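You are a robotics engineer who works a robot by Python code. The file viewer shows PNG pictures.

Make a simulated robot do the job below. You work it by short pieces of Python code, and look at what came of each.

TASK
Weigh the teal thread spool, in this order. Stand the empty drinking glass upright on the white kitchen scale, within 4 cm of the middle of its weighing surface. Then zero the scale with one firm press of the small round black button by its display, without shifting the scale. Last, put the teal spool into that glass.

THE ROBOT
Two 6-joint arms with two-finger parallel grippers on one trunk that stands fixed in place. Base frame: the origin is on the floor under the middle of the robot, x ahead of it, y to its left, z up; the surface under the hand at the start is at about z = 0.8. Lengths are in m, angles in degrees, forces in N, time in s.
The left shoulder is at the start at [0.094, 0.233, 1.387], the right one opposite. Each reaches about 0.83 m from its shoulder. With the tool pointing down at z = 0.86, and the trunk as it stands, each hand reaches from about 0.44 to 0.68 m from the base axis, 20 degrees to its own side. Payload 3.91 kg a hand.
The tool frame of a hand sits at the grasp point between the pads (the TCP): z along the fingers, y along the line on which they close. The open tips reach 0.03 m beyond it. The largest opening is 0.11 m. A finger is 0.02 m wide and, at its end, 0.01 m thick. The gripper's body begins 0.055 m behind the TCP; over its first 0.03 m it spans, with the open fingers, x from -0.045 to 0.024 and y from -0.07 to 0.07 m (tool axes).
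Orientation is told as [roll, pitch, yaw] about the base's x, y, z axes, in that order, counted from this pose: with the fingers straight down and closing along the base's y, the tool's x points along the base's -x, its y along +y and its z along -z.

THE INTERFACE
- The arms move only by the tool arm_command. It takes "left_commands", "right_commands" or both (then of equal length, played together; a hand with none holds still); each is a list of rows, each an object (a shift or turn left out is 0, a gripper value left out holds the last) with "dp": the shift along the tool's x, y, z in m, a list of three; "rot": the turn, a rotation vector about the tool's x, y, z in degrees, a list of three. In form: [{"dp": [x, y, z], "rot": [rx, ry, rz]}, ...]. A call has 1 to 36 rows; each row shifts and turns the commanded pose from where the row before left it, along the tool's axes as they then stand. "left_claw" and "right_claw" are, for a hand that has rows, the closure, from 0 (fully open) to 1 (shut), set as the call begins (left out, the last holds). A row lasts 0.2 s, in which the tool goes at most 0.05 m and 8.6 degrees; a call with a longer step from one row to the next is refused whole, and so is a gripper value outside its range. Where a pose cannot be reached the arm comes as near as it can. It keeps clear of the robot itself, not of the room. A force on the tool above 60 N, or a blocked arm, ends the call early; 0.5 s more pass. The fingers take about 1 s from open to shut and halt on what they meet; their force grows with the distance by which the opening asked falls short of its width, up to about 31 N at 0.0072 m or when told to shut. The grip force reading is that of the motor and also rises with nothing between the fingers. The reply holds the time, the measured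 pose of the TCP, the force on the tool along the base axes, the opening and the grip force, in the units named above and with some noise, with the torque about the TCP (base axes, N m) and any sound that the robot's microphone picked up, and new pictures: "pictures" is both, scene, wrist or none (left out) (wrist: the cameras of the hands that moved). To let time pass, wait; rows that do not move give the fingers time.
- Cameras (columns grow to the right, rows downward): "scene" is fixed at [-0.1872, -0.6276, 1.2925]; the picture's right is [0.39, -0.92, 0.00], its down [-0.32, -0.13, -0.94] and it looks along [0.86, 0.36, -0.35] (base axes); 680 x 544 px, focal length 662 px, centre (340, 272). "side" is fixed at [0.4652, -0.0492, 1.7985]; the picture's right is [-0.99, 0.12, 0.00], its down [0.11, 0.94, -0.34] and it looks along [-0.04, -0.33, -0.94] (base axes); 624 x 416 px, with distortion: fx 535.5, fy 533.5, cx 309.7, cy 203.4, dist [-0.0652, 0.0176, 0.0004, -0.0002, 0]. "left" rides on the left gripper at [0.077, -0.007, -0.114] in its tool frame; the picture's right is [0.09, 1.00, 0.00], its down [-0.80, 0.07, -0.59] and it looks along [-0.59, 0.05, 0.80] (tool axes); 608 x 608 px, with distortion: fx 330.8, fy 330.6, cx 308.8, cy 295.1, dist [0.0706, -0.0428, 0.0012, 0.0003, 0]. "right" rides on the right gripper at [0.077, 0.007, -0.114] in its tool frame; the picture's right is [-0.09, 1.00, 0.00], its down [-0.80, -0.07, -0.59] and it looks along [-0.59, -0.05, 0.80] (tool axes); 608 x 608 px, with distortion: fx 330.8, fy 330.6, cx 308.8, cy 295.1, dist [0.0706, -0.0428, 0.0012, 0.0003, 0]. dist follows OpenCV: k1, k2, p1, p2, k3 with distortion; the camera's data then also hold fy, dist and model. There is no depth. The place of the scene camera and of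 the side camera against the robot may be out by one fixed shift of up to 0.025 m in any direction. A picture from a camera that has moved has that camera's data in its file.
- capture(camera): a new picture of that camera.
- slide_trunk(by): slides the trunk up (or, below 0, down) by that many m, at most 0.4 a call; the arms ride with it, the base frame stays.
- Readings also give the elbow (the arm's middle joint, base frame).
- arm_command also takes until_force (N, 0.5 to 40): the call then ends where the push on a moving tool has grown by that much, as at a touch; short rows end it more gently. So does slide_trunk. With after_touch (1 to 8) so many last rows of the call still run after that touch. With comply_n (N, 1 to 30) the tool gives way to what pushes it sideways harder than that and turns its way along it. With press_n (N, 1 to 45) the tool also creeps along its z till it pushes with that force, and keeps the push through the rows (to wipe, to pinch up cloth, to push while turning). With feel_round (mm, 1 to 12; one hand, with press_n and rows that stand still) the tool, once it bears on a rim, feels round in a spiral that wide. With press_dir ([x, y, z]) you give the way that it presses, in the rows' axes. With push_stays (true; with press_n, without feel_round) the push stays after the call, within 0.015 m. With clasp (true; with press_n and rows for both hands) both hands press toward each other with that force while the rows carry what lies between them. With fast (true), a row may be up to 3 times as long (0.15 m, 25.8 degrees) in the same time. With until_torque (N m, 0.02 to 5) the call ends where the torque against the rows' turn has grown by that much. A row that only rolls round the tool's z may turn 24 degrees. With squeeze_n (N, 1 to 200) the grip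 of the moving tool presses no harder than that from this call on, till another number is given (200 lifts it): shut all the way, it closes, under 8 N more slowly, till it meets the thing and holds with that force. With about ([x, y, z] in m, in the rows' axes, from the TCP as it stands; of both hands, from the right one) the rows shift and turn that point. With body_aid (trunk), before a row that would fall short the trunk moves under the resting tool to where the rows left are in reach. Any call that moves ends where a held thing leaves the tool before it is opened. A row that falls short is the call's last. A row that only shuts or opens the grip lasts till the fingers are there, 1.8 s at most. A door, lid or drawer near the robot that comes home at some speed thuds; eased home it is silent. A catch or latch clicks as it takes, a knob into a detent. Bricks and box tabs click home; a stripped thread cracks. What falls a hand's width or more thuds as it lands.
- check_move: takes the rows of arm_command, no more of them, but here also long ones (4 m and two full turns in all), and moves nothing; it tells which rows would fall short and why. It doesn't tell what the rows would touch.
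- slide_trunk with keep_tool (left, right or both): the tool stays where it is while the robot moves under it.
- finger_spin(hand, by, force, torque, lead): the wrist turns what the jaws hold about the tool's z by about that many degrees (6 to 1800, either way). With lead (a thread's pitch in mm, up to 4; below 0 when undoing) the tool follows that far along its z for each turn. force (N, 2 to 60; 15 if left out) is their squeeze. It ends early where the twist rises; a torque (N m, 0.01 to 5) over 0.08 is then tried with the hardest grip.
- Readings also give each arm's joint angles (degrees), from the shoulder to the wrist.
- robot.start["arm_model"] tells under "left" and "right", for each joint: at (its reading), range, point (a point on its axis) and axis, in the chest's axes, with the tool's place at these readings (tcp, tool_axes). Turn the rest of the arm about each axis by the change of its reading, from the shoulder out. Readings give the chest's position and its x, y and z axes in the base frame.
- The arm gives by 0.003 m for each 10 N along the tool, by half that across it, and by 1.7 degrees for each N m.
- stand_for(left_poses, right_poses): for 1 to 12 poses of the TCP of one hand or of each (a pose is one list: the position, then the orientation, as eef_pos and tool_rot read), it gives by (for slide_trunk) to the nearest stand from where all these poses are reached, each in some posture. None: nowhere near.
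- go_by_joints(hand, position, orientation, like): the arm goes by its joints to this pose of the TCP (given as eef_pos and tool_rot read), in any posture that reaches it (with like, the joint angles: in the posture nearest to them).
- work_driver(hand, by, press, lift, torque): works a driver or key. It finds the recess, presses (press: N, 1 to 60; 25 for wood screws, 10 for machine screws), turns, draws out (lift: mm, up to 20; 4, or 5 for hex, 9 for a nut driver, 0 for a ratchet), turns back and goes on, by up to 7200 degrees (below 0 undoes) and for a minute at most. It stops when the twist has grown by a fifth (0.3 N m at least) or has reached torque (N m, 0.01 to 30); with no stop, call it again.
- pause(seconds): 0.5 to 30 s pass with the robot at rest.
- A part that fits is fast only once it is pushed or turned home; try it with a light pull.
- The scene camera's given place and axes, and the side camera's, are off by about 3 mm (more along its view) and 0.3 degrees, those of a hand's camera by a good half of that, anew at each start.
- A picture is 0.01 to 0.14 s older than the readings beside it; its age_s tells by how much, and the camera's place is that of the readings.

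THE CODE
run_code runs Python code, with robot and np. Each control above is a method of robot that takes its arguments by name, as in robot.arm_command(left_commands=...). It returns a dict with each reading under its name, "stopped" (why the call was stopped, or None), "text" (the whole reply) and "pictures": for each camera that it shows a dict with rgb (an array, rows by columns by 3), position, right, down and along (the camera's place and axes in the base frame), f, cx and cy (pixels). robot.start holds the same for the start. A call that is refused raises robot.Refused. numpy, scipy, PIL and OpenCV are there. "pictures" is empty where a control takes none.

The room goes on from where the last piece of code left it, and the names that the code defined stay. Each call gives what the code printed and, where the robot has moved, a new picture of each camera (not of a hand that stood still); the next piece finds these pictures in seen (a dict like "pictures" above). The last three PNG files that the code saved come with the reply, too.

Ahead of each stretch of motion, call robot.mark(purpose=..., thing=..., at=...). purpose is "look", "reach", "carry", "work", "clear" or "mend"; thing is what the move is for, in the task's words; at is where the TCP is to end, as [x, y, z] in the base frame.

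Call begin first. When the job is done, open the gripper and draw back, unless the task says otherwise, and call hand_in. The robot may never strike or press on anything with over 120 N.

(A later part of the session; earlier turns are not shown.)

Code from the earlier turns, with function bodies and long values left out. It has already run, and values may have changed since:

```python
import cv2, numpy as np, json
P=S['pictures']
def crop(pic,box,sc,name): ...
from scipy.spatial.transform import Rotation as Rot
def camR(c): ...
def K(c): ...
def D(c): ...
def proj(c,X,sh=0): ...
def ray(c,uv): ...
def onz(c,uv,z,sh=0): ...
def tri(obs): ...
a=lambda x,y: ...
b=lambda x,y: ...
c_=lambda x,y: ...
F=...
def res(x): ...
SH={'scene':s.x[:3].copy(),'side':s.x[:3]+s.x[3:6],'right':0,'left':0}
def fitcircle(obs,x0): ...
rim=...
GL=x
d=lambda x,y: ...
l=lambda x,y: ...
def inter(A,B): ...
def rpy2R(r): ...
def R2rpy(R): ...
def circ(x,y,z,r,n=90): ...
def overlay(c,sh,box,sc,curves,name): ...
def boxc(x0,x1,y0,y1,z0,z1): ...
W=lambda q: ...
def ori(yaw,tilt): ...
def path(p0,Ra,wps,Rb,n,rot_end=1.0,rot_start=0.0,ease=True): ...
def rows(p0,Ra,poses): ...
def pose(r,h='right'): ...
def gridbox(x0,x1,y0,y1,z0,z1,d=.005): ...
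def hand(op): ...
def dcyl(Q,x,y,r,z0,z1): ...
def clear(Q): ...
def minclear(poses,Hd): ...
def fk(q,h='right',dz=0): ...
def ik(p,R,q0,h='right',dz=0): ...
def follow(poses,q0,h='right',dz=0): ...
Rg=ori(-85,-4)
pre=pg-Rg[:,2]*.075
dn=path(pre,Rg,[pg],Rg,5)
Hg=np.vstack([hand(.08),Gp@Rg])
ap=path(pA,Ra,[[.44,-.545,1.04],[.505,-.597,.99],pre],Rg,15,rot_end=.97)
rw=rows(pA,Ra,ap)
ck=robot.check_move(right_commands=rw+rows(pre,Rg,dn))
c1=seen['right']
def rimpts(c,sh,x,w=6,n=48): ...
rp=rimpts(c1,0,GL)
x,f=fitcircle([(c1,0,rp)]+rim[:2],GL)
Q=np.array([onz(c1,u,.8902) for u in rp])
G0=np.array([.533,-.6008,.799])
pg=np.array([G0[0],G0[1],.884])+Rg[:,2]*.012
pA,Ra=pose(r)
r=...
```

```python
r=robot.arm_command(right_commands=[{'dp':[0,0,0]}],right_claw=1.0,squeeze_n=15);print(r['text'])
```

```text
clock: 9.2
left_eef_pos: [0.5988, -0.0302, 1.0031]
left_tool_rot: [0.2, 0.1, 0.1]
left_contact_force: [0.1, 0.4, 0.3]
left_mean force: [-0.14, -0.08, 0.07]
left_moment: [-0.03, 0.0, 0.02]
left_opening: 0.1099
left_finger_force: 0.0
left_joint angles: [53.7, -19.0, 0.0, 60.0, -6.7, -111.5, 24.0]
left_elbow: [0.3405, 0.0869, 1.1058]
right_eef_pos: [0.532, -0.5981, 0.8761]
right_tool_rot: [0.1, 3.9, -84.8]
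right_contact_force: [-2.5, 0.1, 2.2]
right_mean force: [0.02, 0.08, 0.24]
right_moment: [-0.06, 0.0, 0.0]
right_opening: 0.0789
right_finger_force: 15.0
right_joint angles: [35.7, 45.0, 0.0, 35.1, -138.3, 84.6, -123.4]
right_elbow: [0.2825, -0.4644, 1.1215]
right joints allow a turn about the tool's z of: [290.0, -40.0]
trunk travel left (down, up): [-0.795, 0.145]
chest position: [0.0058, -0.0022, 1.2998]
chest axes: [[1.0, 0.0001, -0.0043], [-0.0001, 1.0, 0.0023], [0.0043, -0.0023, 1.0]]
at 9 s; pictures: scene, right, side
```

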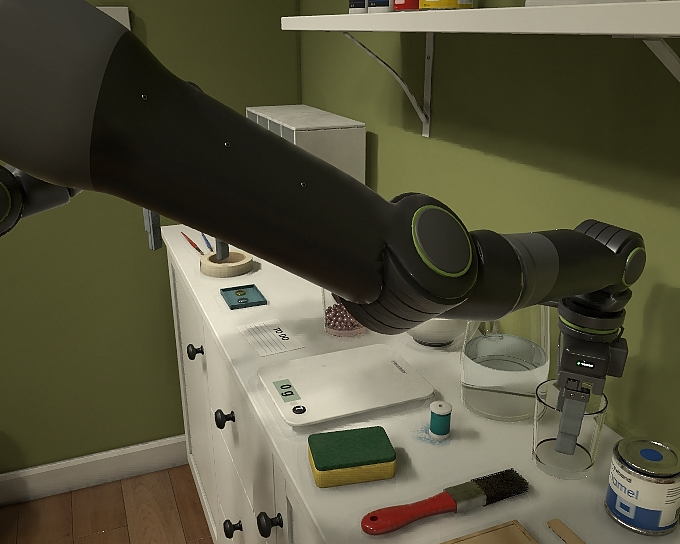

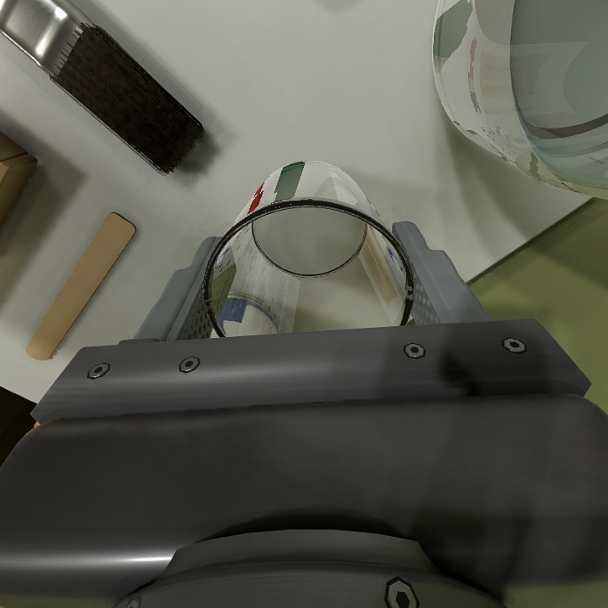

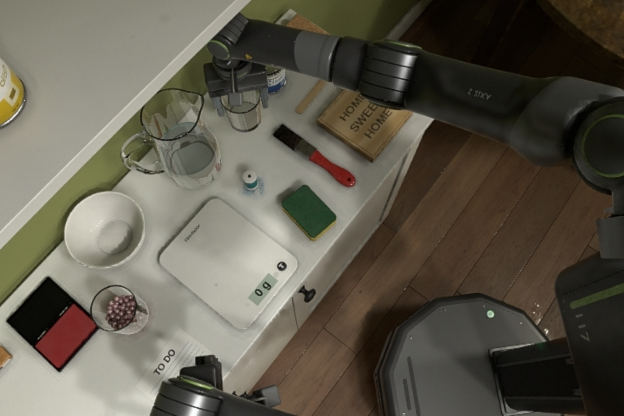

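```python
pA,Ra=pose(r)
off=pA-np.array([.532,-.6008,.799])
tgt=np.array([.594,-.298,.8172])+off
ca=path(pA,Ra,[pA+[-.004,.002,.035],[.497,-.55,.938],[.495,-.46,.944],[.545,-.36,.94],tgt+[-.004,-.006,.032],tgt+[0,0,.010]],Ra,20)
rw=rows(pA,Ra,ca)
print(tgt,minclear(ca,Hg))
ck=robot.check_move(right_commands=rw+[{'dp':(Ra.T@[0,0,-.012]).tolist()}]);print(ck['text'])
if 'every row is in reach' in ck['text']:
    robot.mark(purpose='carry',thing='empty drinking glass',at=tgt.round(4).tolist())
    r=robot.arm_command(right_commands=rw);print(r['text'])
```

```text
[ 0.594  -0.2953  0.8943] {'tin': np.float64(0.029), 'jug': np.float64(0.02), 'wall': np.float64(0.03), 'spool': np.float64(0.026)}
every row is in reach
clock: 14.1
left_eef_pos: [0.5999, -0.0314, 1.0017]
left_tool_rot: [0.2, 0.2, 0.1]
left_contact_force: [-0.8, 0.3, 0.6]
left_moment: [0.01, 0.0, -0.02]
left_opening: 0.1099
left_finger_force: 0.1
left_joint angles: [53.8, -19.0, 0.0, 60.0, -6.8, -111.5, 24.1]
left_elbow: [0.3429, 0.087, 1.108]
right_eef_pos: [0.5929, -0.2961, 0.9023]
right_tool_rot: [0.2, 4.0, -84.8]
right_contact_force: [0.8, 0.3, -2.9]
right_moment: [-0.03, 0.01, 0.0]
right_opening: 0.0789
right_finger_force: 15.0
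right_joint angles: [34.5, 16.9, 0.0, 71.2, -158.8, 105.0, -91.0]
right_elbow: [0.3065, -0.3218, 1.0377]
right joints allow a turn about the tool's z of: [260.0, -80.0]
trunk travel left (down, up): [-0.795, 0.145]
chest position: [0.0069, -0.0024, 1.3001]
chest axes: [[1.0, 0.0, -0.0052], [0.0, 1.0, 0.0017], [0.0052, -0.0017, 1.0]]
at 14 s; pictures: scene, right, side
```

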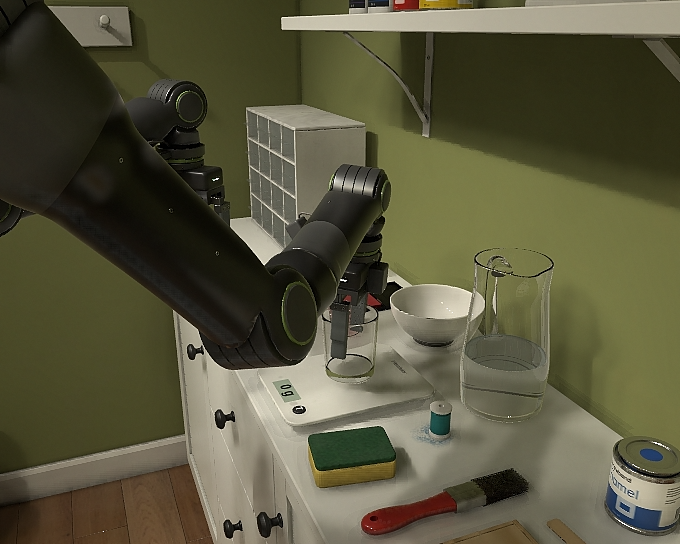

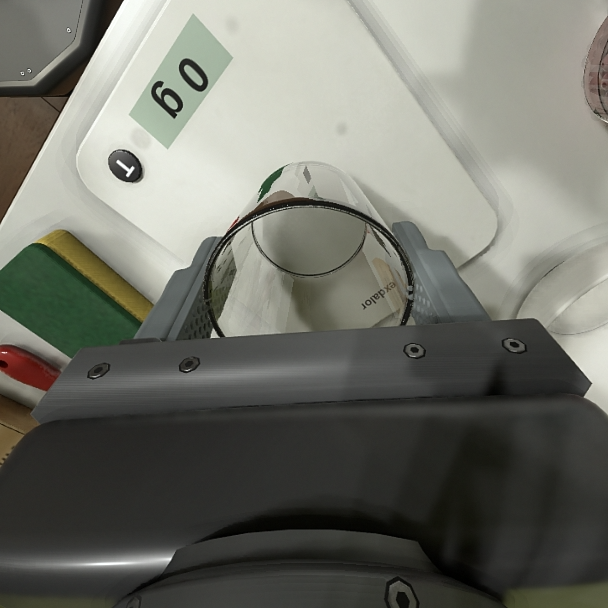

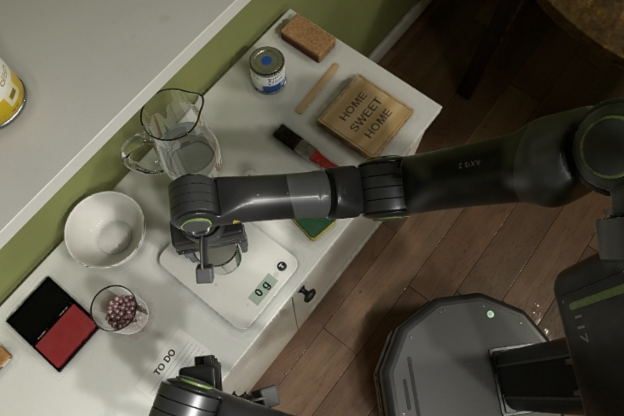

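```python
c2=seen['right']
pA,Ra=pose(r)
robot.mark(purpose='carry',thing='empty drinking glass',at=tgt.round(4).tolist())
r=robot.arm_command(right_commands=[{'dp':(Ra.T@[0,0,-.002]).tolist()}]*7,until_force=2.5);print(r['text'])
crop(c2,(70,110,190,220),8,'a.png')
```

```text
clock: 15.9
left_eef_pos: [0.6, -0.0314, 1.0018]
left_tool_rot: [0.2, 0.1, 0.1]
left_contact_force: [1.0, -0.1, -0.7]
left_moment: [0.02, -0.01, 0.01]
left_opening: 0.1099
left_finger_force: 0.1
left_joint angles: [53.8, -19.0, 0.0, 59.9, -6.7, -111.5, 24.1]
left_elbow: [0.3429, 0.087, 1.108]
right_eef_pos: [0.5938, -0.2964, 0.8936]
right_tool_rot: [0.2, 4.0, -84.8]
right_contact_force: [0.4, 0.3, -2.0]
right_moment: [-0.01, 0.03, -0.02]
right_opening: 0.0789
right_finger_force: 14.8
right_joint angles: [34.2, 16.5, 0.0, 69.8, -159.3, 103.4, -91.4]
right_elbow: [0.3053, -0.3153, 1.0371]
right joints allow a turn about the tool's z of: [260.0, -80.0]
trunk travel left (down, up): [-0.794, 0.146]
chest position: [0.0068, -0.0023, 1.3]
chest axes: [[1.0, 0.0, -0.0052], [0.0, 1.0, 0.0016], [0.0052, -0.0016, 1.0]]
stopped in row 6 (right hand): the force on the tool changed by as much as was asked; the commanded pose now lies on the row's line, as far along as the tool got
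at 16 s; pictures: scene, right, side, a.png
```

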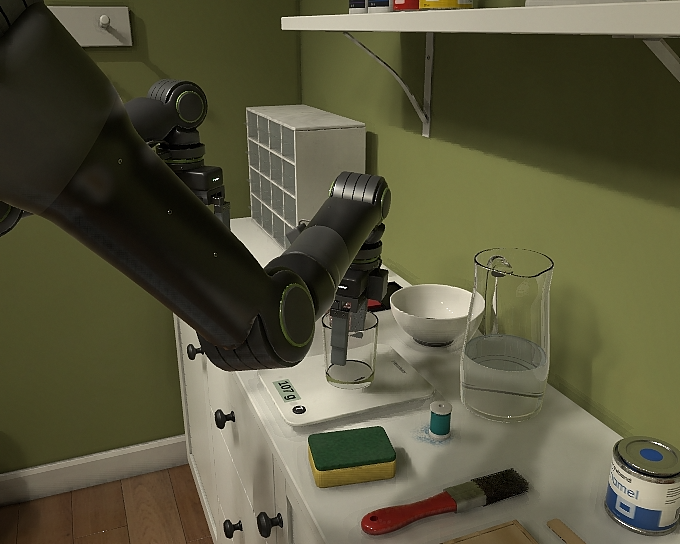

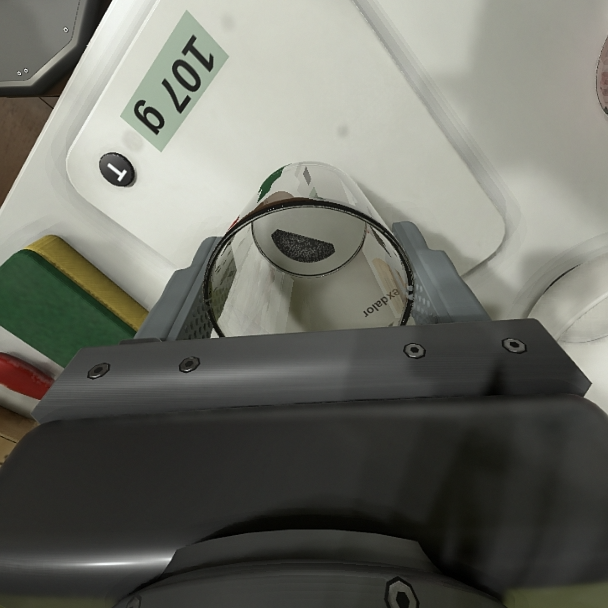

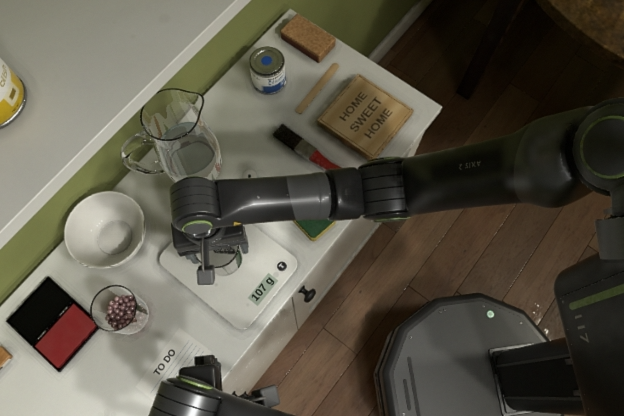

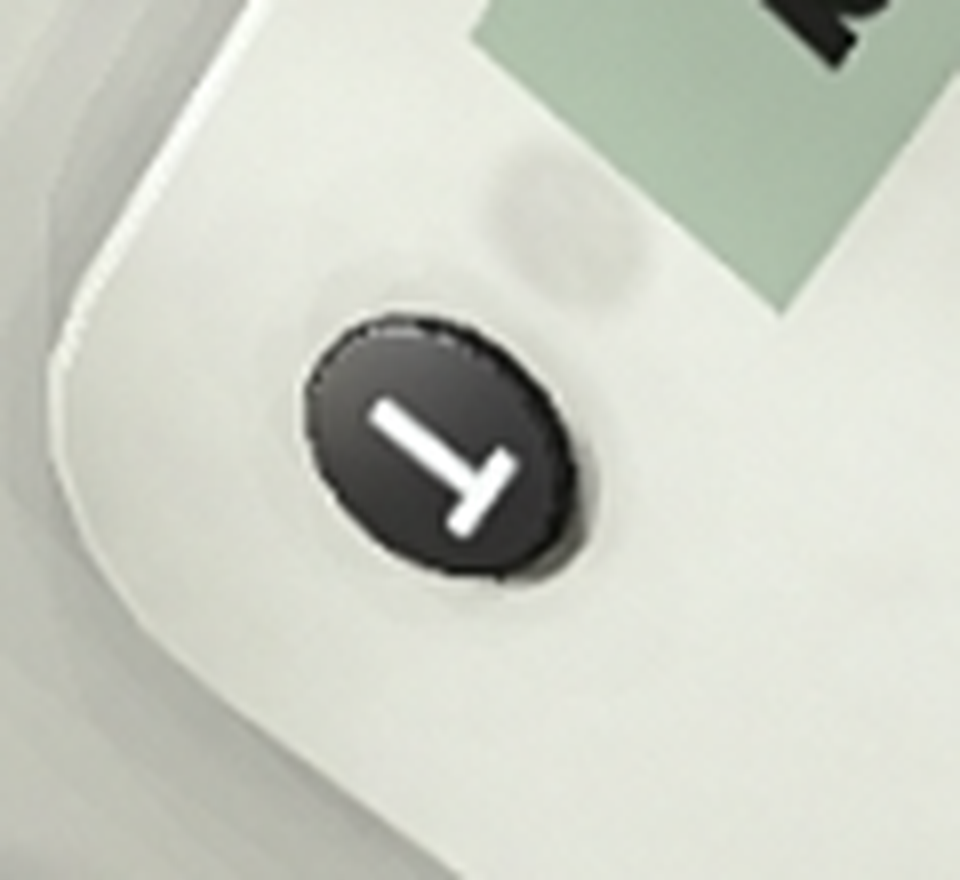

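```python
c3=seen['right']
pA,Ra=pose(r)
robot.mark(purpose='clear',thing='empty drinking glass',at=(pA+[0,0,.075]).round(4).tolist())
r=robot.arm_command(right_commands=[{'dp':[0,0,0]}],right_claw=0.08);print(r['right_opening'],r['right_contact_force'],r['stopped'])
if r['right_opening']>.095:
    r=robot.slide_trunk(by=.075);print(r['text'])
```

```text
0.1009 [0.7, 0.3, -0.1] None
clock: 18.4
left_eef_pos: [0.5998, -0.0304, 1.0751]
left_tool_rot: [0.2, 0.2, 0.1]
left_contact_force: [0.4, -0.2, 0.7]
left_moment: [0.03, -0.02, -0.02]
left_opening: 0.1099
left_finger_force: 0.0
left_joint angles: [53.7, -19.0, 0.0, 59.9, -6.8, -111.5, 24.1]
left_elbow: [0.3442, 0.0842, 1.1821]
right_eef_pos: [0.5939, -0.2957, 0.968]
right_tool_rot: [0.2, 4.2, -84.8]
right_contact_force: [-0.9, 0.4, -0.4]
right_moment: [-0.01, 0.03, 0.0]
right_opening: 0.1009
right_finger_force: 0.0
right_joint angles: [34.2, 16.6, 0.0, 69.7, -159.2, 103.4, -91.5]
right_elbow: [0.3033, -0.3173, 1.1095]
trunk travel left (down, up): [-0.869, 0.071]
chest position: [0.0069, -0.003, 1.3737]
chest axes: [[1.0, 0.0, -0.0049], [0.0, 1.0, 0.0015], [0.0049, -0.0015, 1.0]]
at 18 s; pictures: scene, right, left, side
```

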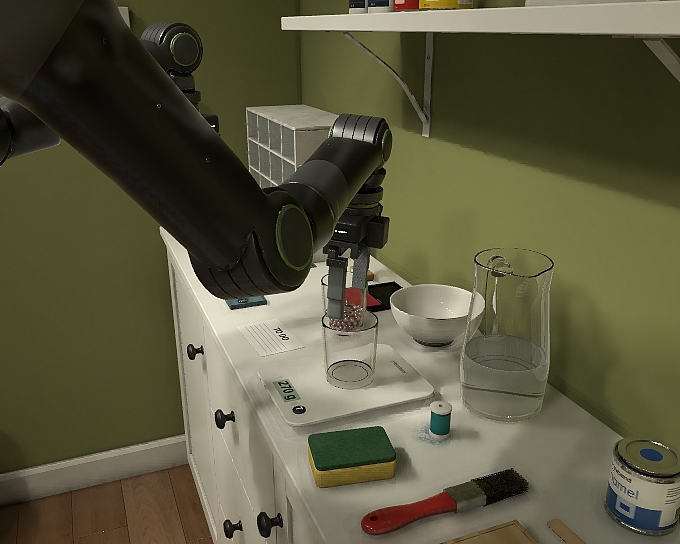

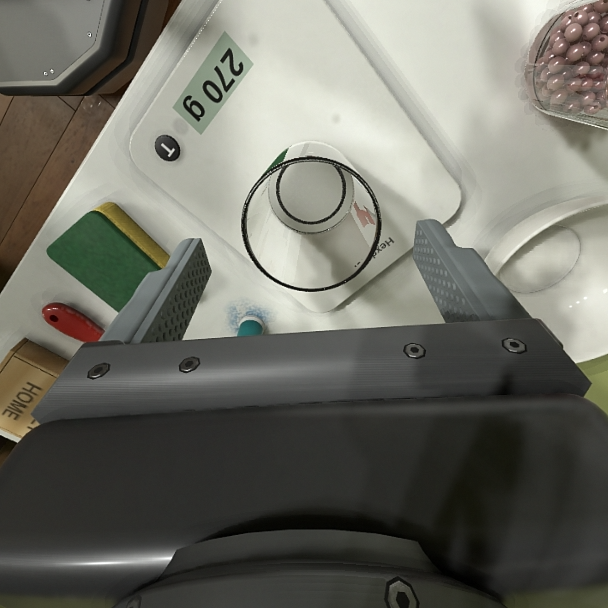

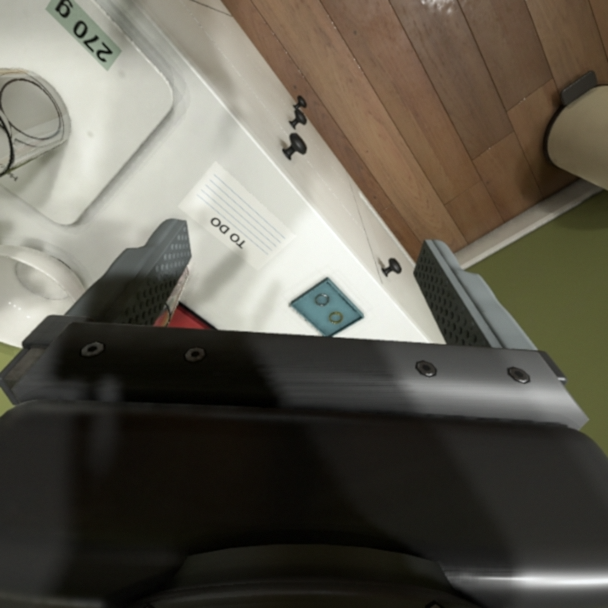

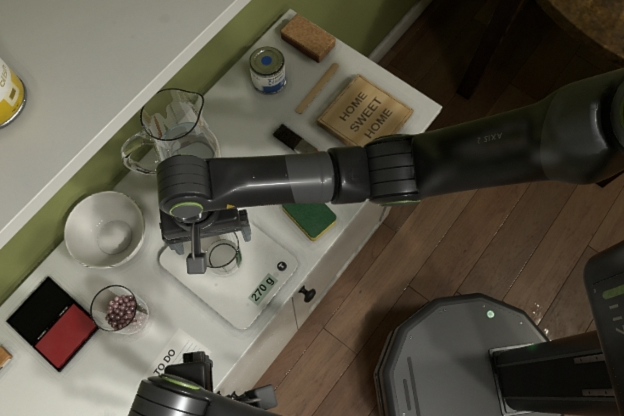

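```python
c4=seen['right'];sc4=seen['scene'];sd4=seen['side']
def blob(c,uv,w,thr=110):
    x0,y0=int(uv[0]-w),int(uv[1]-w);g=cv2.cvtColor(c['rgb'],cv2.COLOR_RGB2GRAY)[y0:y0+2*w,x0:x0+2*w]
    g=cv2.resize(g,None,fx=4,fy=4,interpolation=cv2.INTER_CUBIC)
    cs,_=cv2.findContours((g<thr).astype(np.uint8),cv2.RETR_EXTERNAL,cv2.CHAIN_APPROX_NONE)
    k=max(cs,key=cv2.contourArea);return (cv2.convexHull(k)[:,0,:]+.5)/4-.5+[x0,y0]
obs=[(c2,0,blob(c2,(125,166),26,150)),(c3,0,blob(c3,(117,170),26,150)),(c4,0,blob(c4,(167,148),20,140)),(P['right'],0,blob(P['right'],(418,215),7,120)[::3])][:3]
for c,sh,pts in obs:
    Q=np.array([onz(c,u,.8185) for u in pts]);A=np.c_[2*Q[:,:2],np.ones(len(Q))];z=np.linalg.lstsq(A,(Q[:,:2]**2).sum(1),rcond=None)[0];print(z[:2].round(4),np.sqrt(z[2]+z[:2]@z[:2]).round(4))
x,f=fitcircle(obs+[(sc4,SH['scene'],blob(sc4,(299,409),10,100))],[.488,-.268,.818,.009]);print('button',x.round(4),np.abs(f).mean())
g2=np.array([.594,-.2985,.908,.039])
for it in range(2):
    g2,f=fitcircle([(c4,0,rimpts(c4,0,g2,w=7))],g2) if 0 else (g2,0)
    Q=np.array([onz(c4,u,.908) for u in rimpts(c4,0,g2,w=7)]);A=np.c_[2*Q[:,:2],np.ones(len(Q))];z=np.linalg.lstsq(A,(Q[:,:2]**2).sum(1),rcond=None)[0]
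    g2=np.array([z[0],z[1],.908,np.sqrt(z[2]+z[:2]@z[:2])]);print('glass',g2.round(4))
overlay(sc4,SH['scene'],(250,290,460,450),5,[(circ(*g2),'red'),(circ(g2[0],g2[1],.817,.035),'red'),(circ(g2[0],g2[1],.827,.032),'cyan'),(circ(*x),'red')],'a.png')
lean=lambda yaw,a_:Rot.from_euler('x',a_,degrees=True).as_matrix()@ori(yaw,0)
pA,Ra=pose(r);qn=r['right_joint angles']
for ln in (8,10,12):
    Rb=lean(-40,ln);hb=np.array([.488,-.262,.865])
    ps=path(pA,Ra,[[.53,-.278,.955],[.492,-.265,.91],hb],Rb,10,rot_end=.75)+path(hb,Rb,[hb-[0,0,.02]],Rb,2)
    qs,e=follow(ps,qn,dz=-.007);print(ln,e,qs.min(0).round(),qs.max(0).round(),min(dcyl(hand(op)@R.T+p,g2[0],g2[1],.04,.8,.909) for (p,R),op in zip(ps,[.1,.1,.1,.08,.06,.04,.02,0,0,0,0,0])))
```

```text
[ 0.4885 -0.2704] 0.0095
[ 0.4877 -0.27  ] 0.0095
[ 0.4882 -0.2703] 0.0097
button [ 0.4876 -0.2703  0.8175  0.0096] 0.5777148210924872
glass [ 0.5944 -0.2992  0.908   0.0388]
glass [ 0.5945 -0.2991  0.908   0.0388]
8 1.064682019887983e-09 [  16.   10.    0.   70. -162.   91. -139.] [  34.   16.    0.   87. -158.  107.  -94.] 0.01802668359052908
10 2.8800985875771182e-09 [  16.   11.    0.   70. -159.   90. -139.] [  34.   17.    0.   87. -156.  106.  -94.] 0.017399604198496933
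12 3.6432812239254674e-09 [  16.   12.    0.   70. -159.   90. -139.] [  34.   17.    0.   87. -154.  106.  -94.] 0.016853175835622215
at 18 s; pictures: a.png
```

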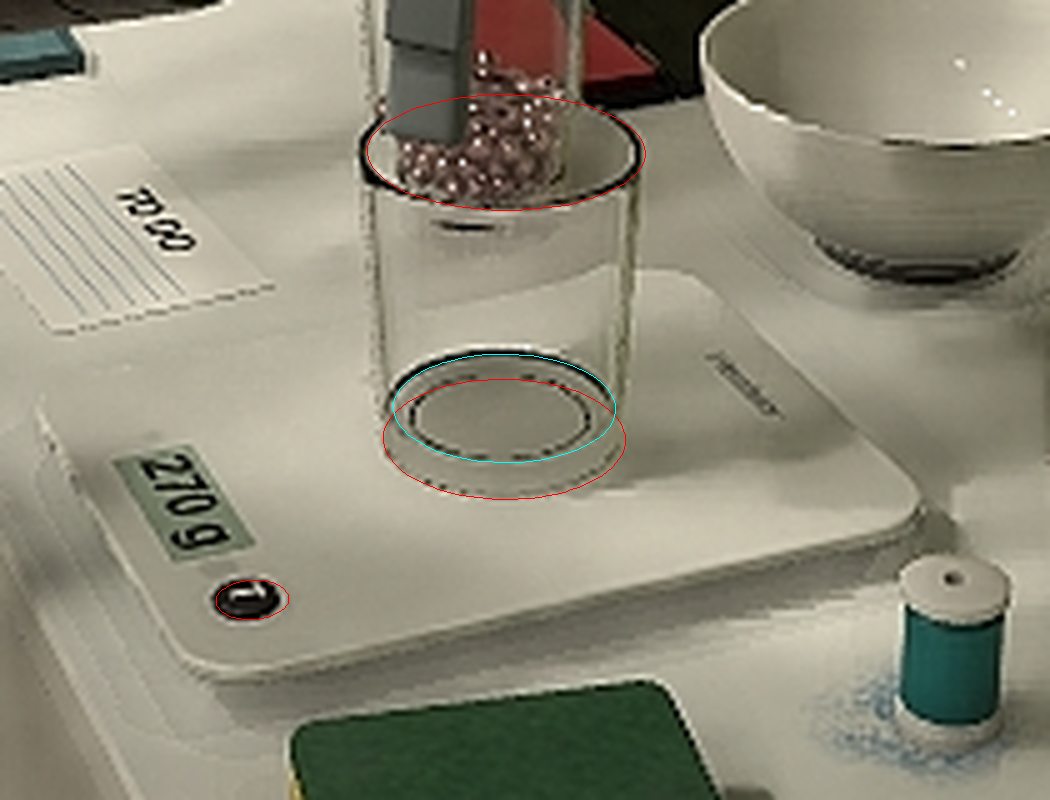

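```python
BT=np.array([.488,-.2693,.8185])
Rb=lean(-40,9)
hb=BT+[-.0005,.009,.0025+.012]-Rb[:,2]*.03
ps=path(pA,Ra,[[.53,-.279,.955],[.492,-.267,.91],hb],Rb,11,rot_end=.78)
rw=rows(pA,Ra,ps)
ck=robot.check_move(right_commands=rw+[{'dp':(Rb.T@[0,0,-.02]).tolist()}]);print(hb,ck['text'])
if 'every row is in reach' in ck['text']:
    robot.mark(purpose='reach',thing='small round black button',at=hb.round(4).tolist())
    r=robot.arm_command(right_commands=rw,right_claw=1.0,pictures='both');print(r['text'])
    c5=robot.capture(camera='right')['pictures']['right']
    pp,RR=pose(r)
    tipb=boxc(-.01,.01,-.01,.01,.0299,.03)@RR.T+pp
    overlay(c5,0,(240,160,380,300),7,[(circ(*BT,.009),'red'),(tipb,'yellow'),(tipb-[0,0,.012],'cyan')],'a.png')
    overlay(robot.capture(camera='scene')['pictures']['scene'],SH['scene'],(250,340,350,440),9,[(circ(*BT,.009),'red'),(tipb,'yellow')],'b.png')
```

```text
[ 0.4875     -0.26499303  0.86263065] every row is in reach
clock: 21.2
left_eef_pos: [0.5989, -0.031, 1.0774]
left_tool_rot: [0.2, 0.1, 0.1]
left_contact_force: [-0.3, 0.6, -0.5]
left_moment: [0.01, -0.01, 0.05]
left_opening: 0.1099
left_finger_force: 0.1
left_joint angles: [53.8, -18.9, 0.0, 59.8, -6.7, -111.5, 24.1]
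left_elbow: [0.3422, 0.0839, 1.1788]
right_eef_pos: [0.4867, -0.2667, 0.8614]
right_tool_rot: [6.8, 5.6, -40.0]
right_contact_force: [-0.8, -0.2, -0.2]
right_moment: [-0.01, 0.01, 0.02]
right_opening: 0.037
right_finger_force: 0.1
right_joint angles: [14.5, 11.2, 0.0, 80.8, -159.9, 94.2, -137.2]
right_elbow: [0.1907, -0.2989, 1.0455]
right joints allow a turn about the tool's z of: [310.0, -30.0]
trunk travel left (down, up): [-0.869, 0.071]
chest position: [0.0059, -0.0023, 1.3744]
chest axes: [[1.0, 0.0, -0.0043], [0.0, 1.0, 0.0015], [0.0043, -0.0015, 1.0]]
at 23 s; pictures: scene, right, side, a.png, b.png
```

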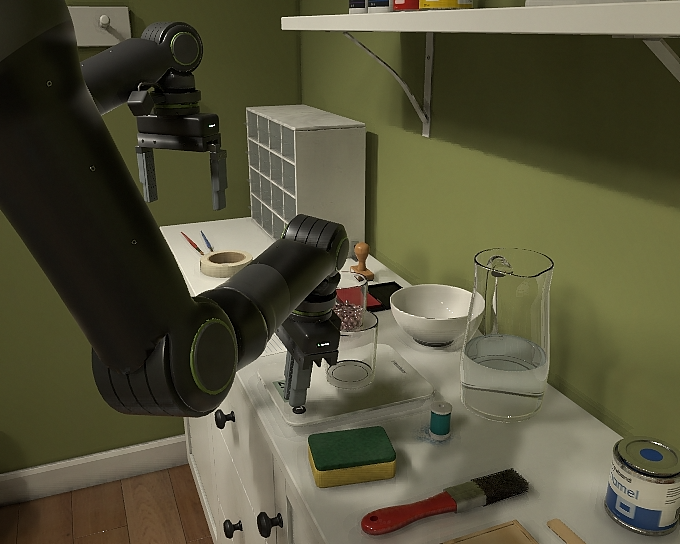

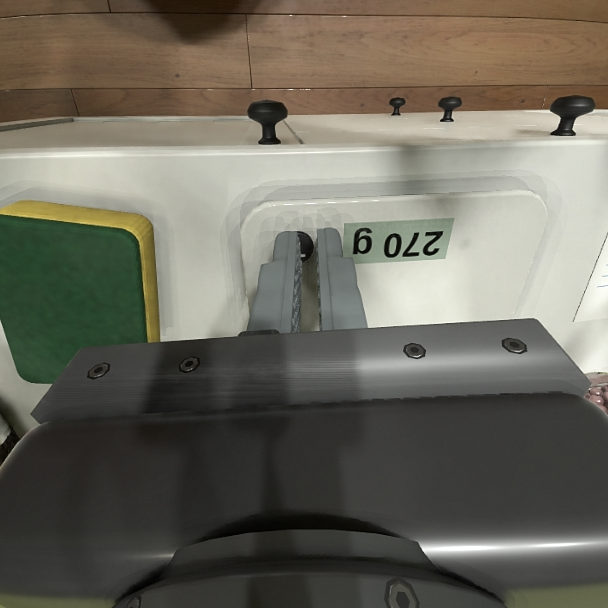

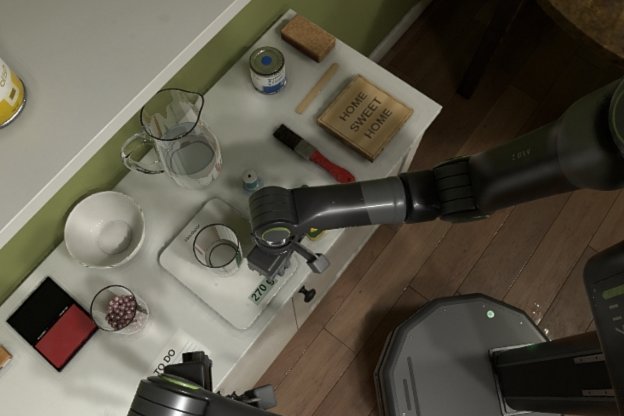

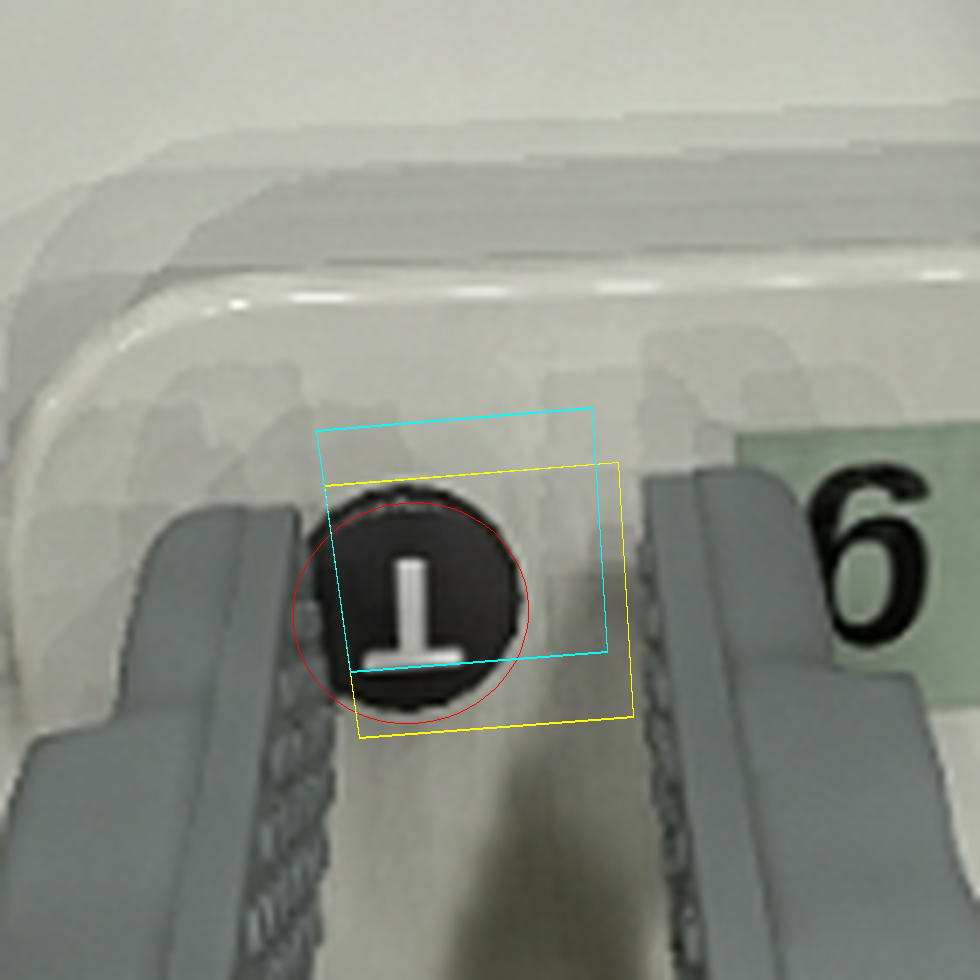

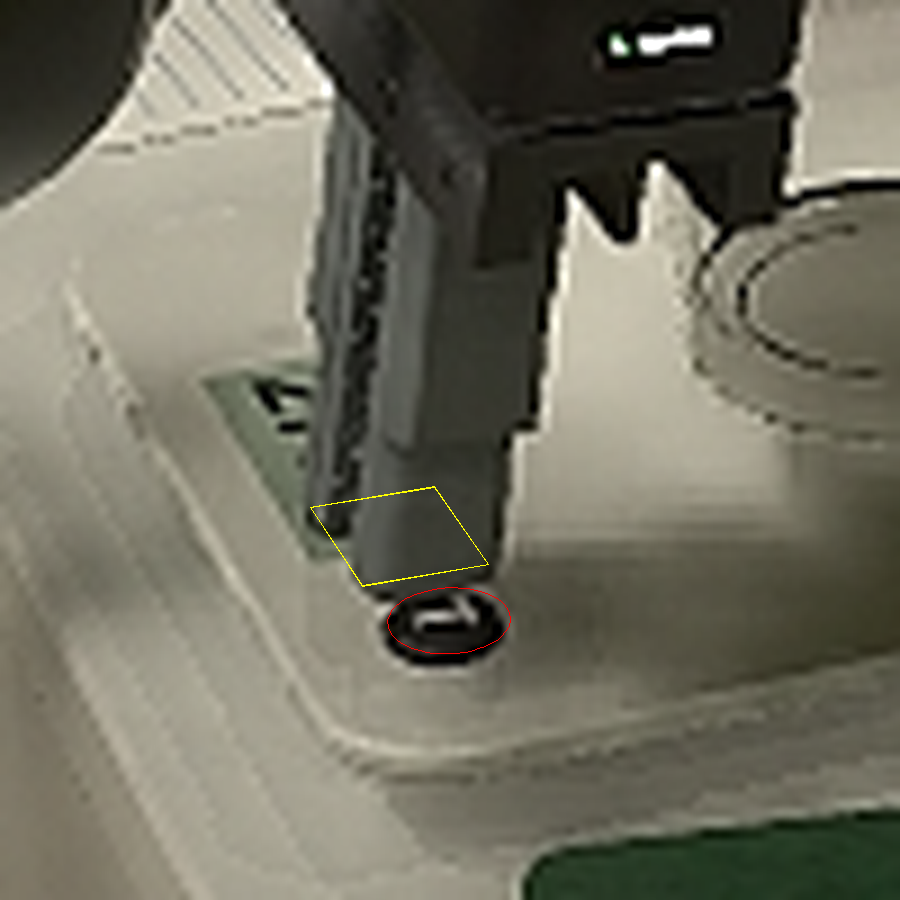

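```python
robot.mark(purpose='work',thing='small round black button',at=[.4868,-.265,.846])
r=robot.arm_command(right_commands=[{'dp':[0,0,0]}],right_claw=1.0);print(r['right_opening'],r['right_eef_pos'],r['right_tool_rot'])
pA,Ra=pose(r)
if r['right_opening']<.003:
    w=lambda v:{'dp':(Ra.T@np.array(v,float)).tolist()}
    rw=[w([-.0001,.0005,-.003])]*3+[w([0,0,-.001])]*11+[w([0,0,.006]),w([0,0,.012])]
    r=robot.arm_command(right_commands=rw,until_force=9,after_touch=2);print(r['text'])
```

```text
0.0002 [0.4888, -0.2655, 0.8608] [6.9, 5.8, -39.9]
clock: 26.7
left_eef_pos: [0.5988, -0.031, 1.0774]
left_tool_rot: [0.2, 0.2, 0.1]
left_contact_force: [-0.2, -0.2, -0.3]
left_moment: [0.01, 0.03, 0.01]
left_opening: 0.1099
left_finger_force: 0.1
left_joint angles: [53.8, -19.0, 0.0, 59.8, -6.7, -111.5, 24.1]
left_elbow: [0.3422, 0.0839, 1.1788]
right_eef_pos: [0.4881, -0.2634, 0.8651]
right_tool_rot: [6.8, 5.6, -39.9]
right_contact_force: [-0.1, -0.4, 0.3]
right_moment: [-0.01, -0.01, 0.01]
right_opening: 0.0002
right_finger_force: 0.1
right_joint angles: [14.7, 10.9, 0.0, 81.4, -160.1, 95.1, -136.9]
right_elbow: [0.1926, -0.294, 1.0452]
right joints allow a turn about the tool's z of: [310.0, -30.0]
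a touch in row 12; it went on from row 15
trunk travel left (down, up): [-0.869, 0.071]
chest position: [0.0059, -0.0022, 1.3744]
chest axes: [[1.0, 0.0001, -0.0043], [-0.0001, 1.0, 0.0014], [0.0043, -0.0014, 1.0]]
heard: click
at 27 s; pictures: scene, right, side
```

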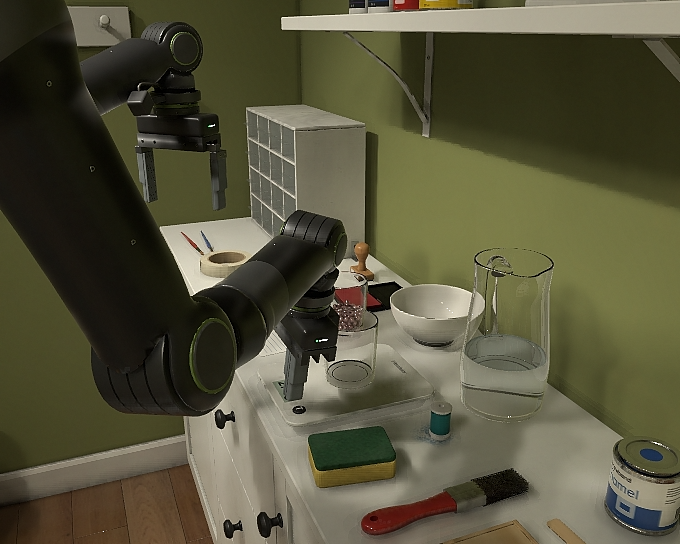

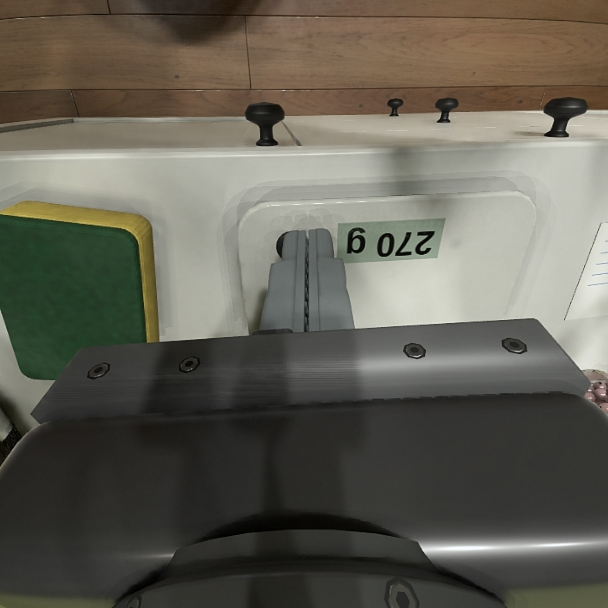

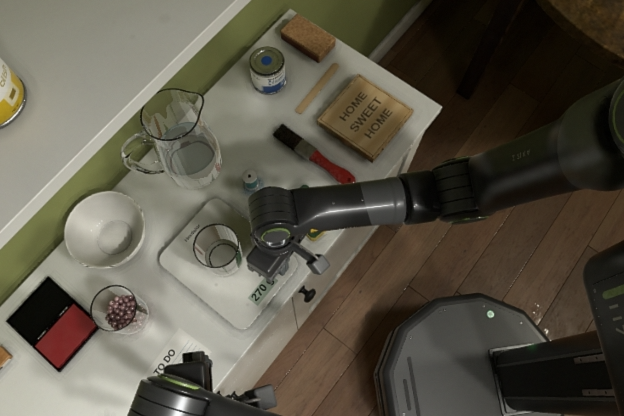

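```python
r=robot.pause(seconds=1.5);print(r['clock'],r['right_eef_pos'])
c6=robot.capture(camera='right')['pictures']['right'];crop(c6,(220,170,560,340),3,'a.png')
```

```text
28.2 [0.4876, -0.2637, 0.8652]
at 28 s; pictures: scene, side, a.png
```

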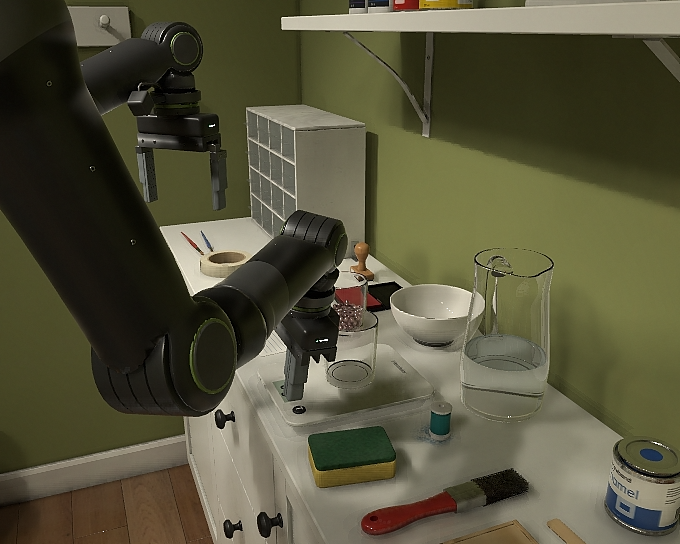

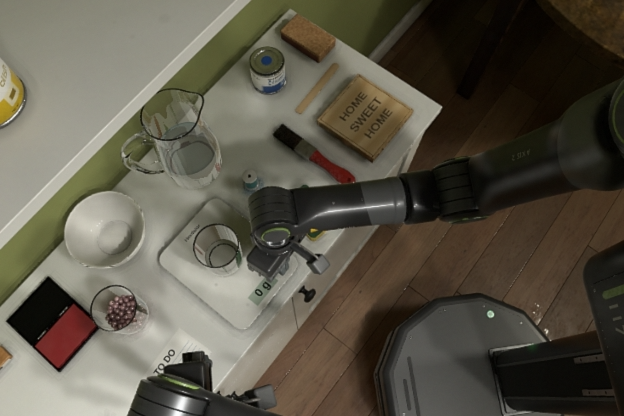

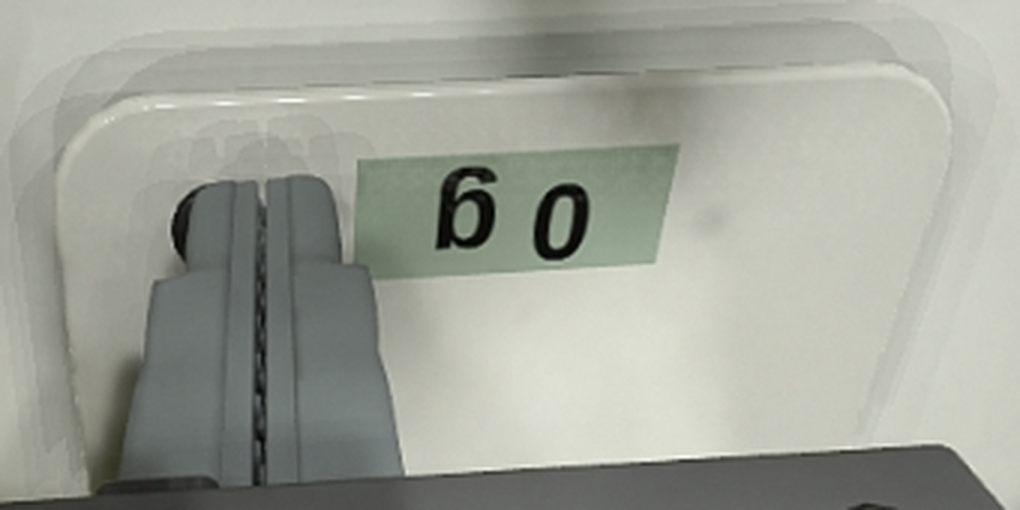

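```python
pA,Ra=pose(r);qn=r['right_joint angles']
SP=np.array([.5309,-.448,.842])
Rs=ori(-36,0)
hs=np.array([SP[0]-.002,SP[1]+.001,.888])
ps=path(pA,Ra,[[.488,-.30,.89],[.503,-.39,.905],hs],Rs,10)
dn=path(hs,Rs,[[SP[0],SP[1],.852]],Rs,4)
H5=hand(.05)
qs,e=follow(ps+dn,qn,dz=-.007);print(e,qs.min(0).round(),qs.max(0).round(),minclear(ps+dn,H5),min(dcyl(H5@R.T+p,g2[0],g2[1],.04,.8,.909) for p,R in ps))
rw=rows(pA,Ra,ps)
ck=robot.check_move(right_commands=rw+rows(hs,Rs,dn));print(ck['text'])
if 'every row is in reach' in ck['text']:
    robot.mark(purpose='reach',thing='teal thread spool',at=[SP[0],SP[1],.852])
    r=robot.arm_command(right_commands=rw,right_claw=1-.05/.11);print(r['text'])
```

```text
1.257040386989028e-09 [  16.   12.    0.   51. -159.   81. -155.] [  26.   29.    0.   83. -151.   98. -137.] {'tin': np.float64(0.147), 'jug': np.float64(0.016), 'wall': np.float64(0.158), 'spool': np.float64(0.01)} 0.022559147089104017
every row is in reach
clock: 30.7
left_eef_pos: [0.5988, -0.0309, 1.0775]
left_tool_rot: [0.2, 0.1, 0.1]
left_contact_force: [0.2, 0.1, 0.5]
left_moment: [-0.01, 0.02, 0.0]
left_opening: 0.1099
left_finger_force: 0.1
left_joint angles: [53.7, -18.9, 0.0, 60.1, -6.7, -111.6, 24.0]
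left_elbow: [0.3429, 0.0859, 1.1806]
right_eef_pos: [0.5295, -0.4453, 0.8917]
right_tool_rot: [0.3, 0.1, -36.1]
right_contact_force: [0.5, -0.2, 0.3]
right_moment: [0.03, 0.02, 0.02]
right_opening: 0.0503
right_finger_force: 0.0
right_joint angles: [23.1, 29.6, 0.0, 63.6, -151.5, 89.0, -151.1]
right_elbow: [0.2365, -0.3967, 1.1082]
right joints allow a turn about the tool's z of: [320.0, -20.0]
trunk travel left (down, up): [-0.869, 0.071]
chest position: [0.0059, -0.0022, 1.374]
chest axes: [[1.0, 0.0, -0.0045], [0.0, 1.0, 0.0021], [0.0045, -0.0021, 1.0]]
at 31 s; pictures: scene, right, side
```

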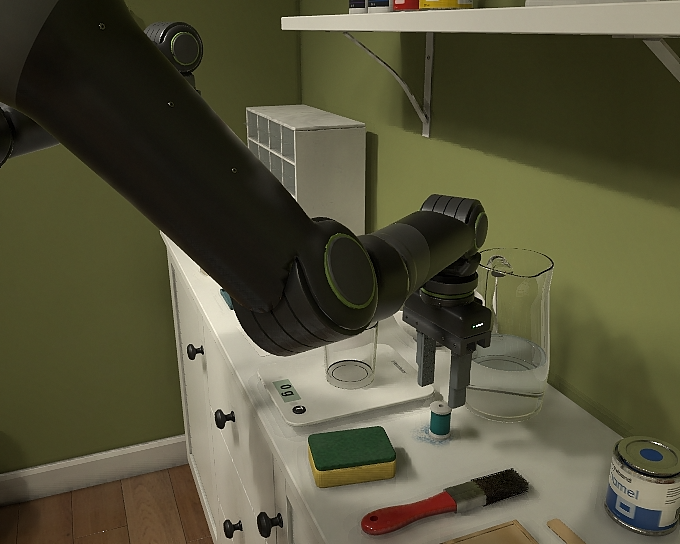

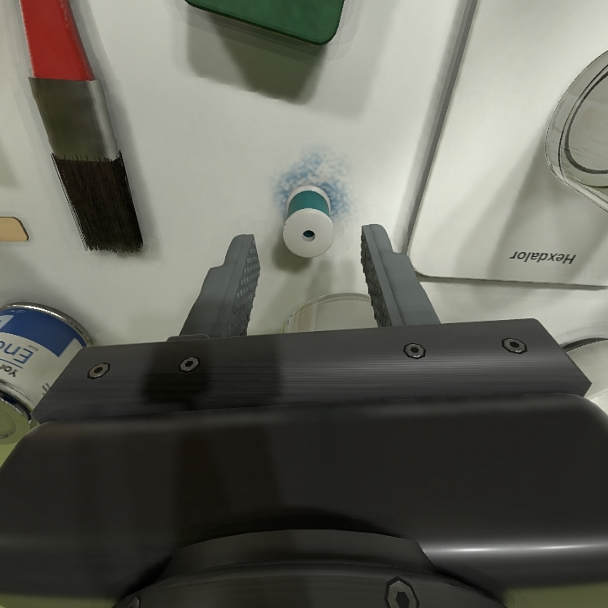

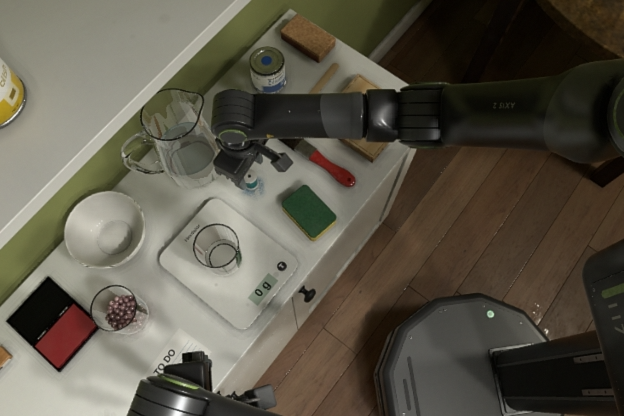

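```python
c7=seen['right']
print(onz(c7,(308.3,235.2),.842).round(4),c7['position'])
print(tri([(c7,(308.3,235.2),0),(P['scene'],F['spooltop']['scene'],SH['scene']),(P['side'],F['spooltop']['side'],SH['side'])]).round(4))
overlay(c7,0,(250,160,370,280),8,[(circ(*SP,.014),'red'),(circ(SP[0],SP[1],.799,.014),'red'),(SP[None],'red')],'a.png')
```

```text
[ 0.5321 -0.4493  0.842 ] [ 0.4712 -0.3967  1.0059]
[ 0.5312 -0.4478  0.8425]
at 31 s; pictures: a.png
```

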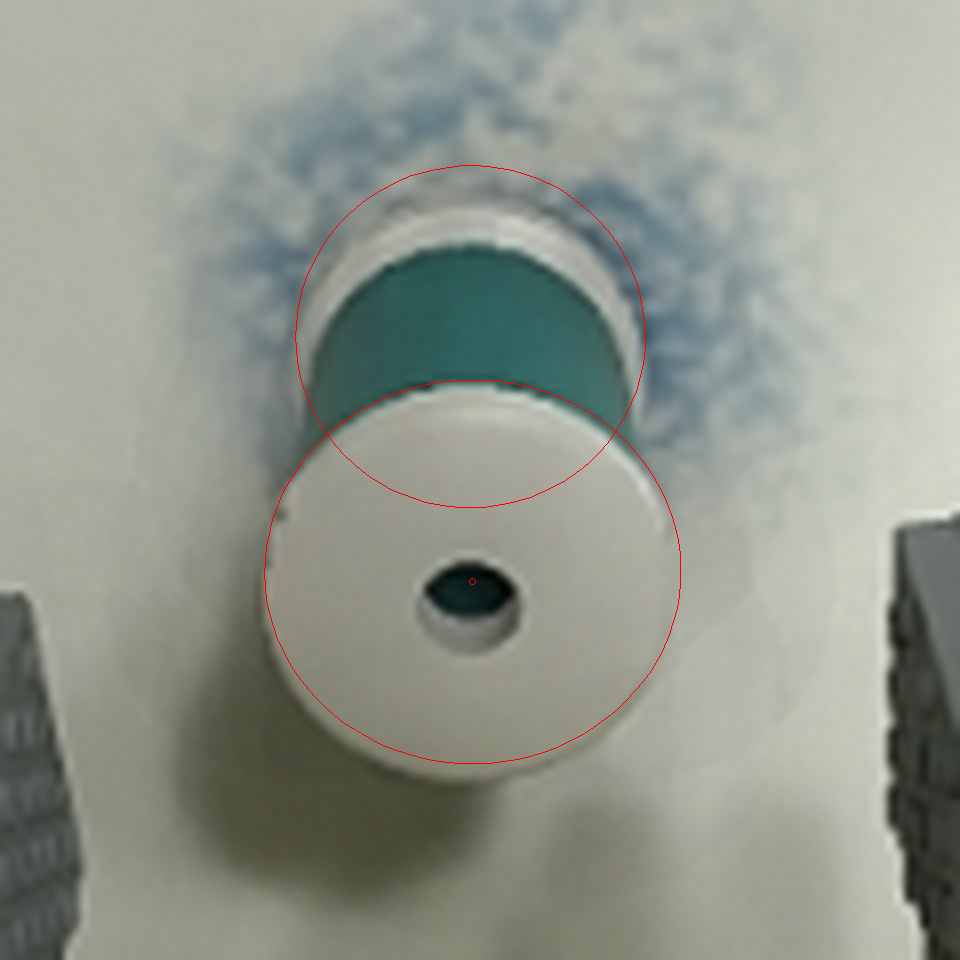

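```python
pA,Ra=pose(r)
gs=np.array([.5312,-.4483,.852])
robot.mark(purpose='reach',thing='teal thread spool',at=gs.tolist())
r=robot.arm_command(right_commands=rows(pA,Ra,path(pA,Ra,[gs],Rs,4)))
print(r['stopped'],r['right_eef_pos'],r['right_tool_rot'],r['right_contact_force'])
if r['stopped'] is None and np.linalg.norm(np.array(r['right_eef_pos'])-gs)<.006:
    r=robot.arm_command(right_commands=[{'dp':[0,0,0]}],right_claw=1.0,squeeze_n=12);print(r['text'])
```

```text
None [0.53, -0.4496, 0.8509] [0.0, -0.2, -36.1] [-0.4, 0.7, -0.2]
clock: 33.9
left_eef_pos: [0.599, -0.0309, 1.0773]
left_tool_rot: [0.2, 0.1, 0.1]
left_contact_force: [0.1, 0.5, -0.7]
left_mean force: [0.02, 0.11, 0.13]
left_moment: [0.01, 0.02, 0.02]
left_opening: 0.1099
left_finger_force: 0.1
left_joint angles: [53.8, -18.9, 0.0, 60.0, -6.7, -111.5, 24.0]
left_elbow: [0.3429, 0.0859, 1.1806]
right_eef_pos: [0.5304, -0.45, 0.8514]
right_tool_rot: [-0.1, -0.1, -36.0]
right_contact_force: [-0.3, -0.4, 0.7]
right_mean force: [0.03, -0.03, 0.42]
right_moment: [0.01, -0.01, 0.01]
right_opening: 0.0269
right_finger_force: 10.8
right_joint angles: [24.8, 27.7, 0.0, 53.8, -153.4, 81.4, -154.3]
right_elbow: [0.2472, -0.3908, 1.1048]
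right joints allow a turn about the tool's z of: [320.0, -10.0]
trunk travel left (down, up): [-0.869, 0.071]
chest position: [0.006, -0.0019, 1.3741]
chest axes: [[1.0, 0.0, -0.0045], [0.0, 1.0, 0.0019], [0.0045, -0.0019, 1.0]]
at 34 s; pictures: scene, right, side
```

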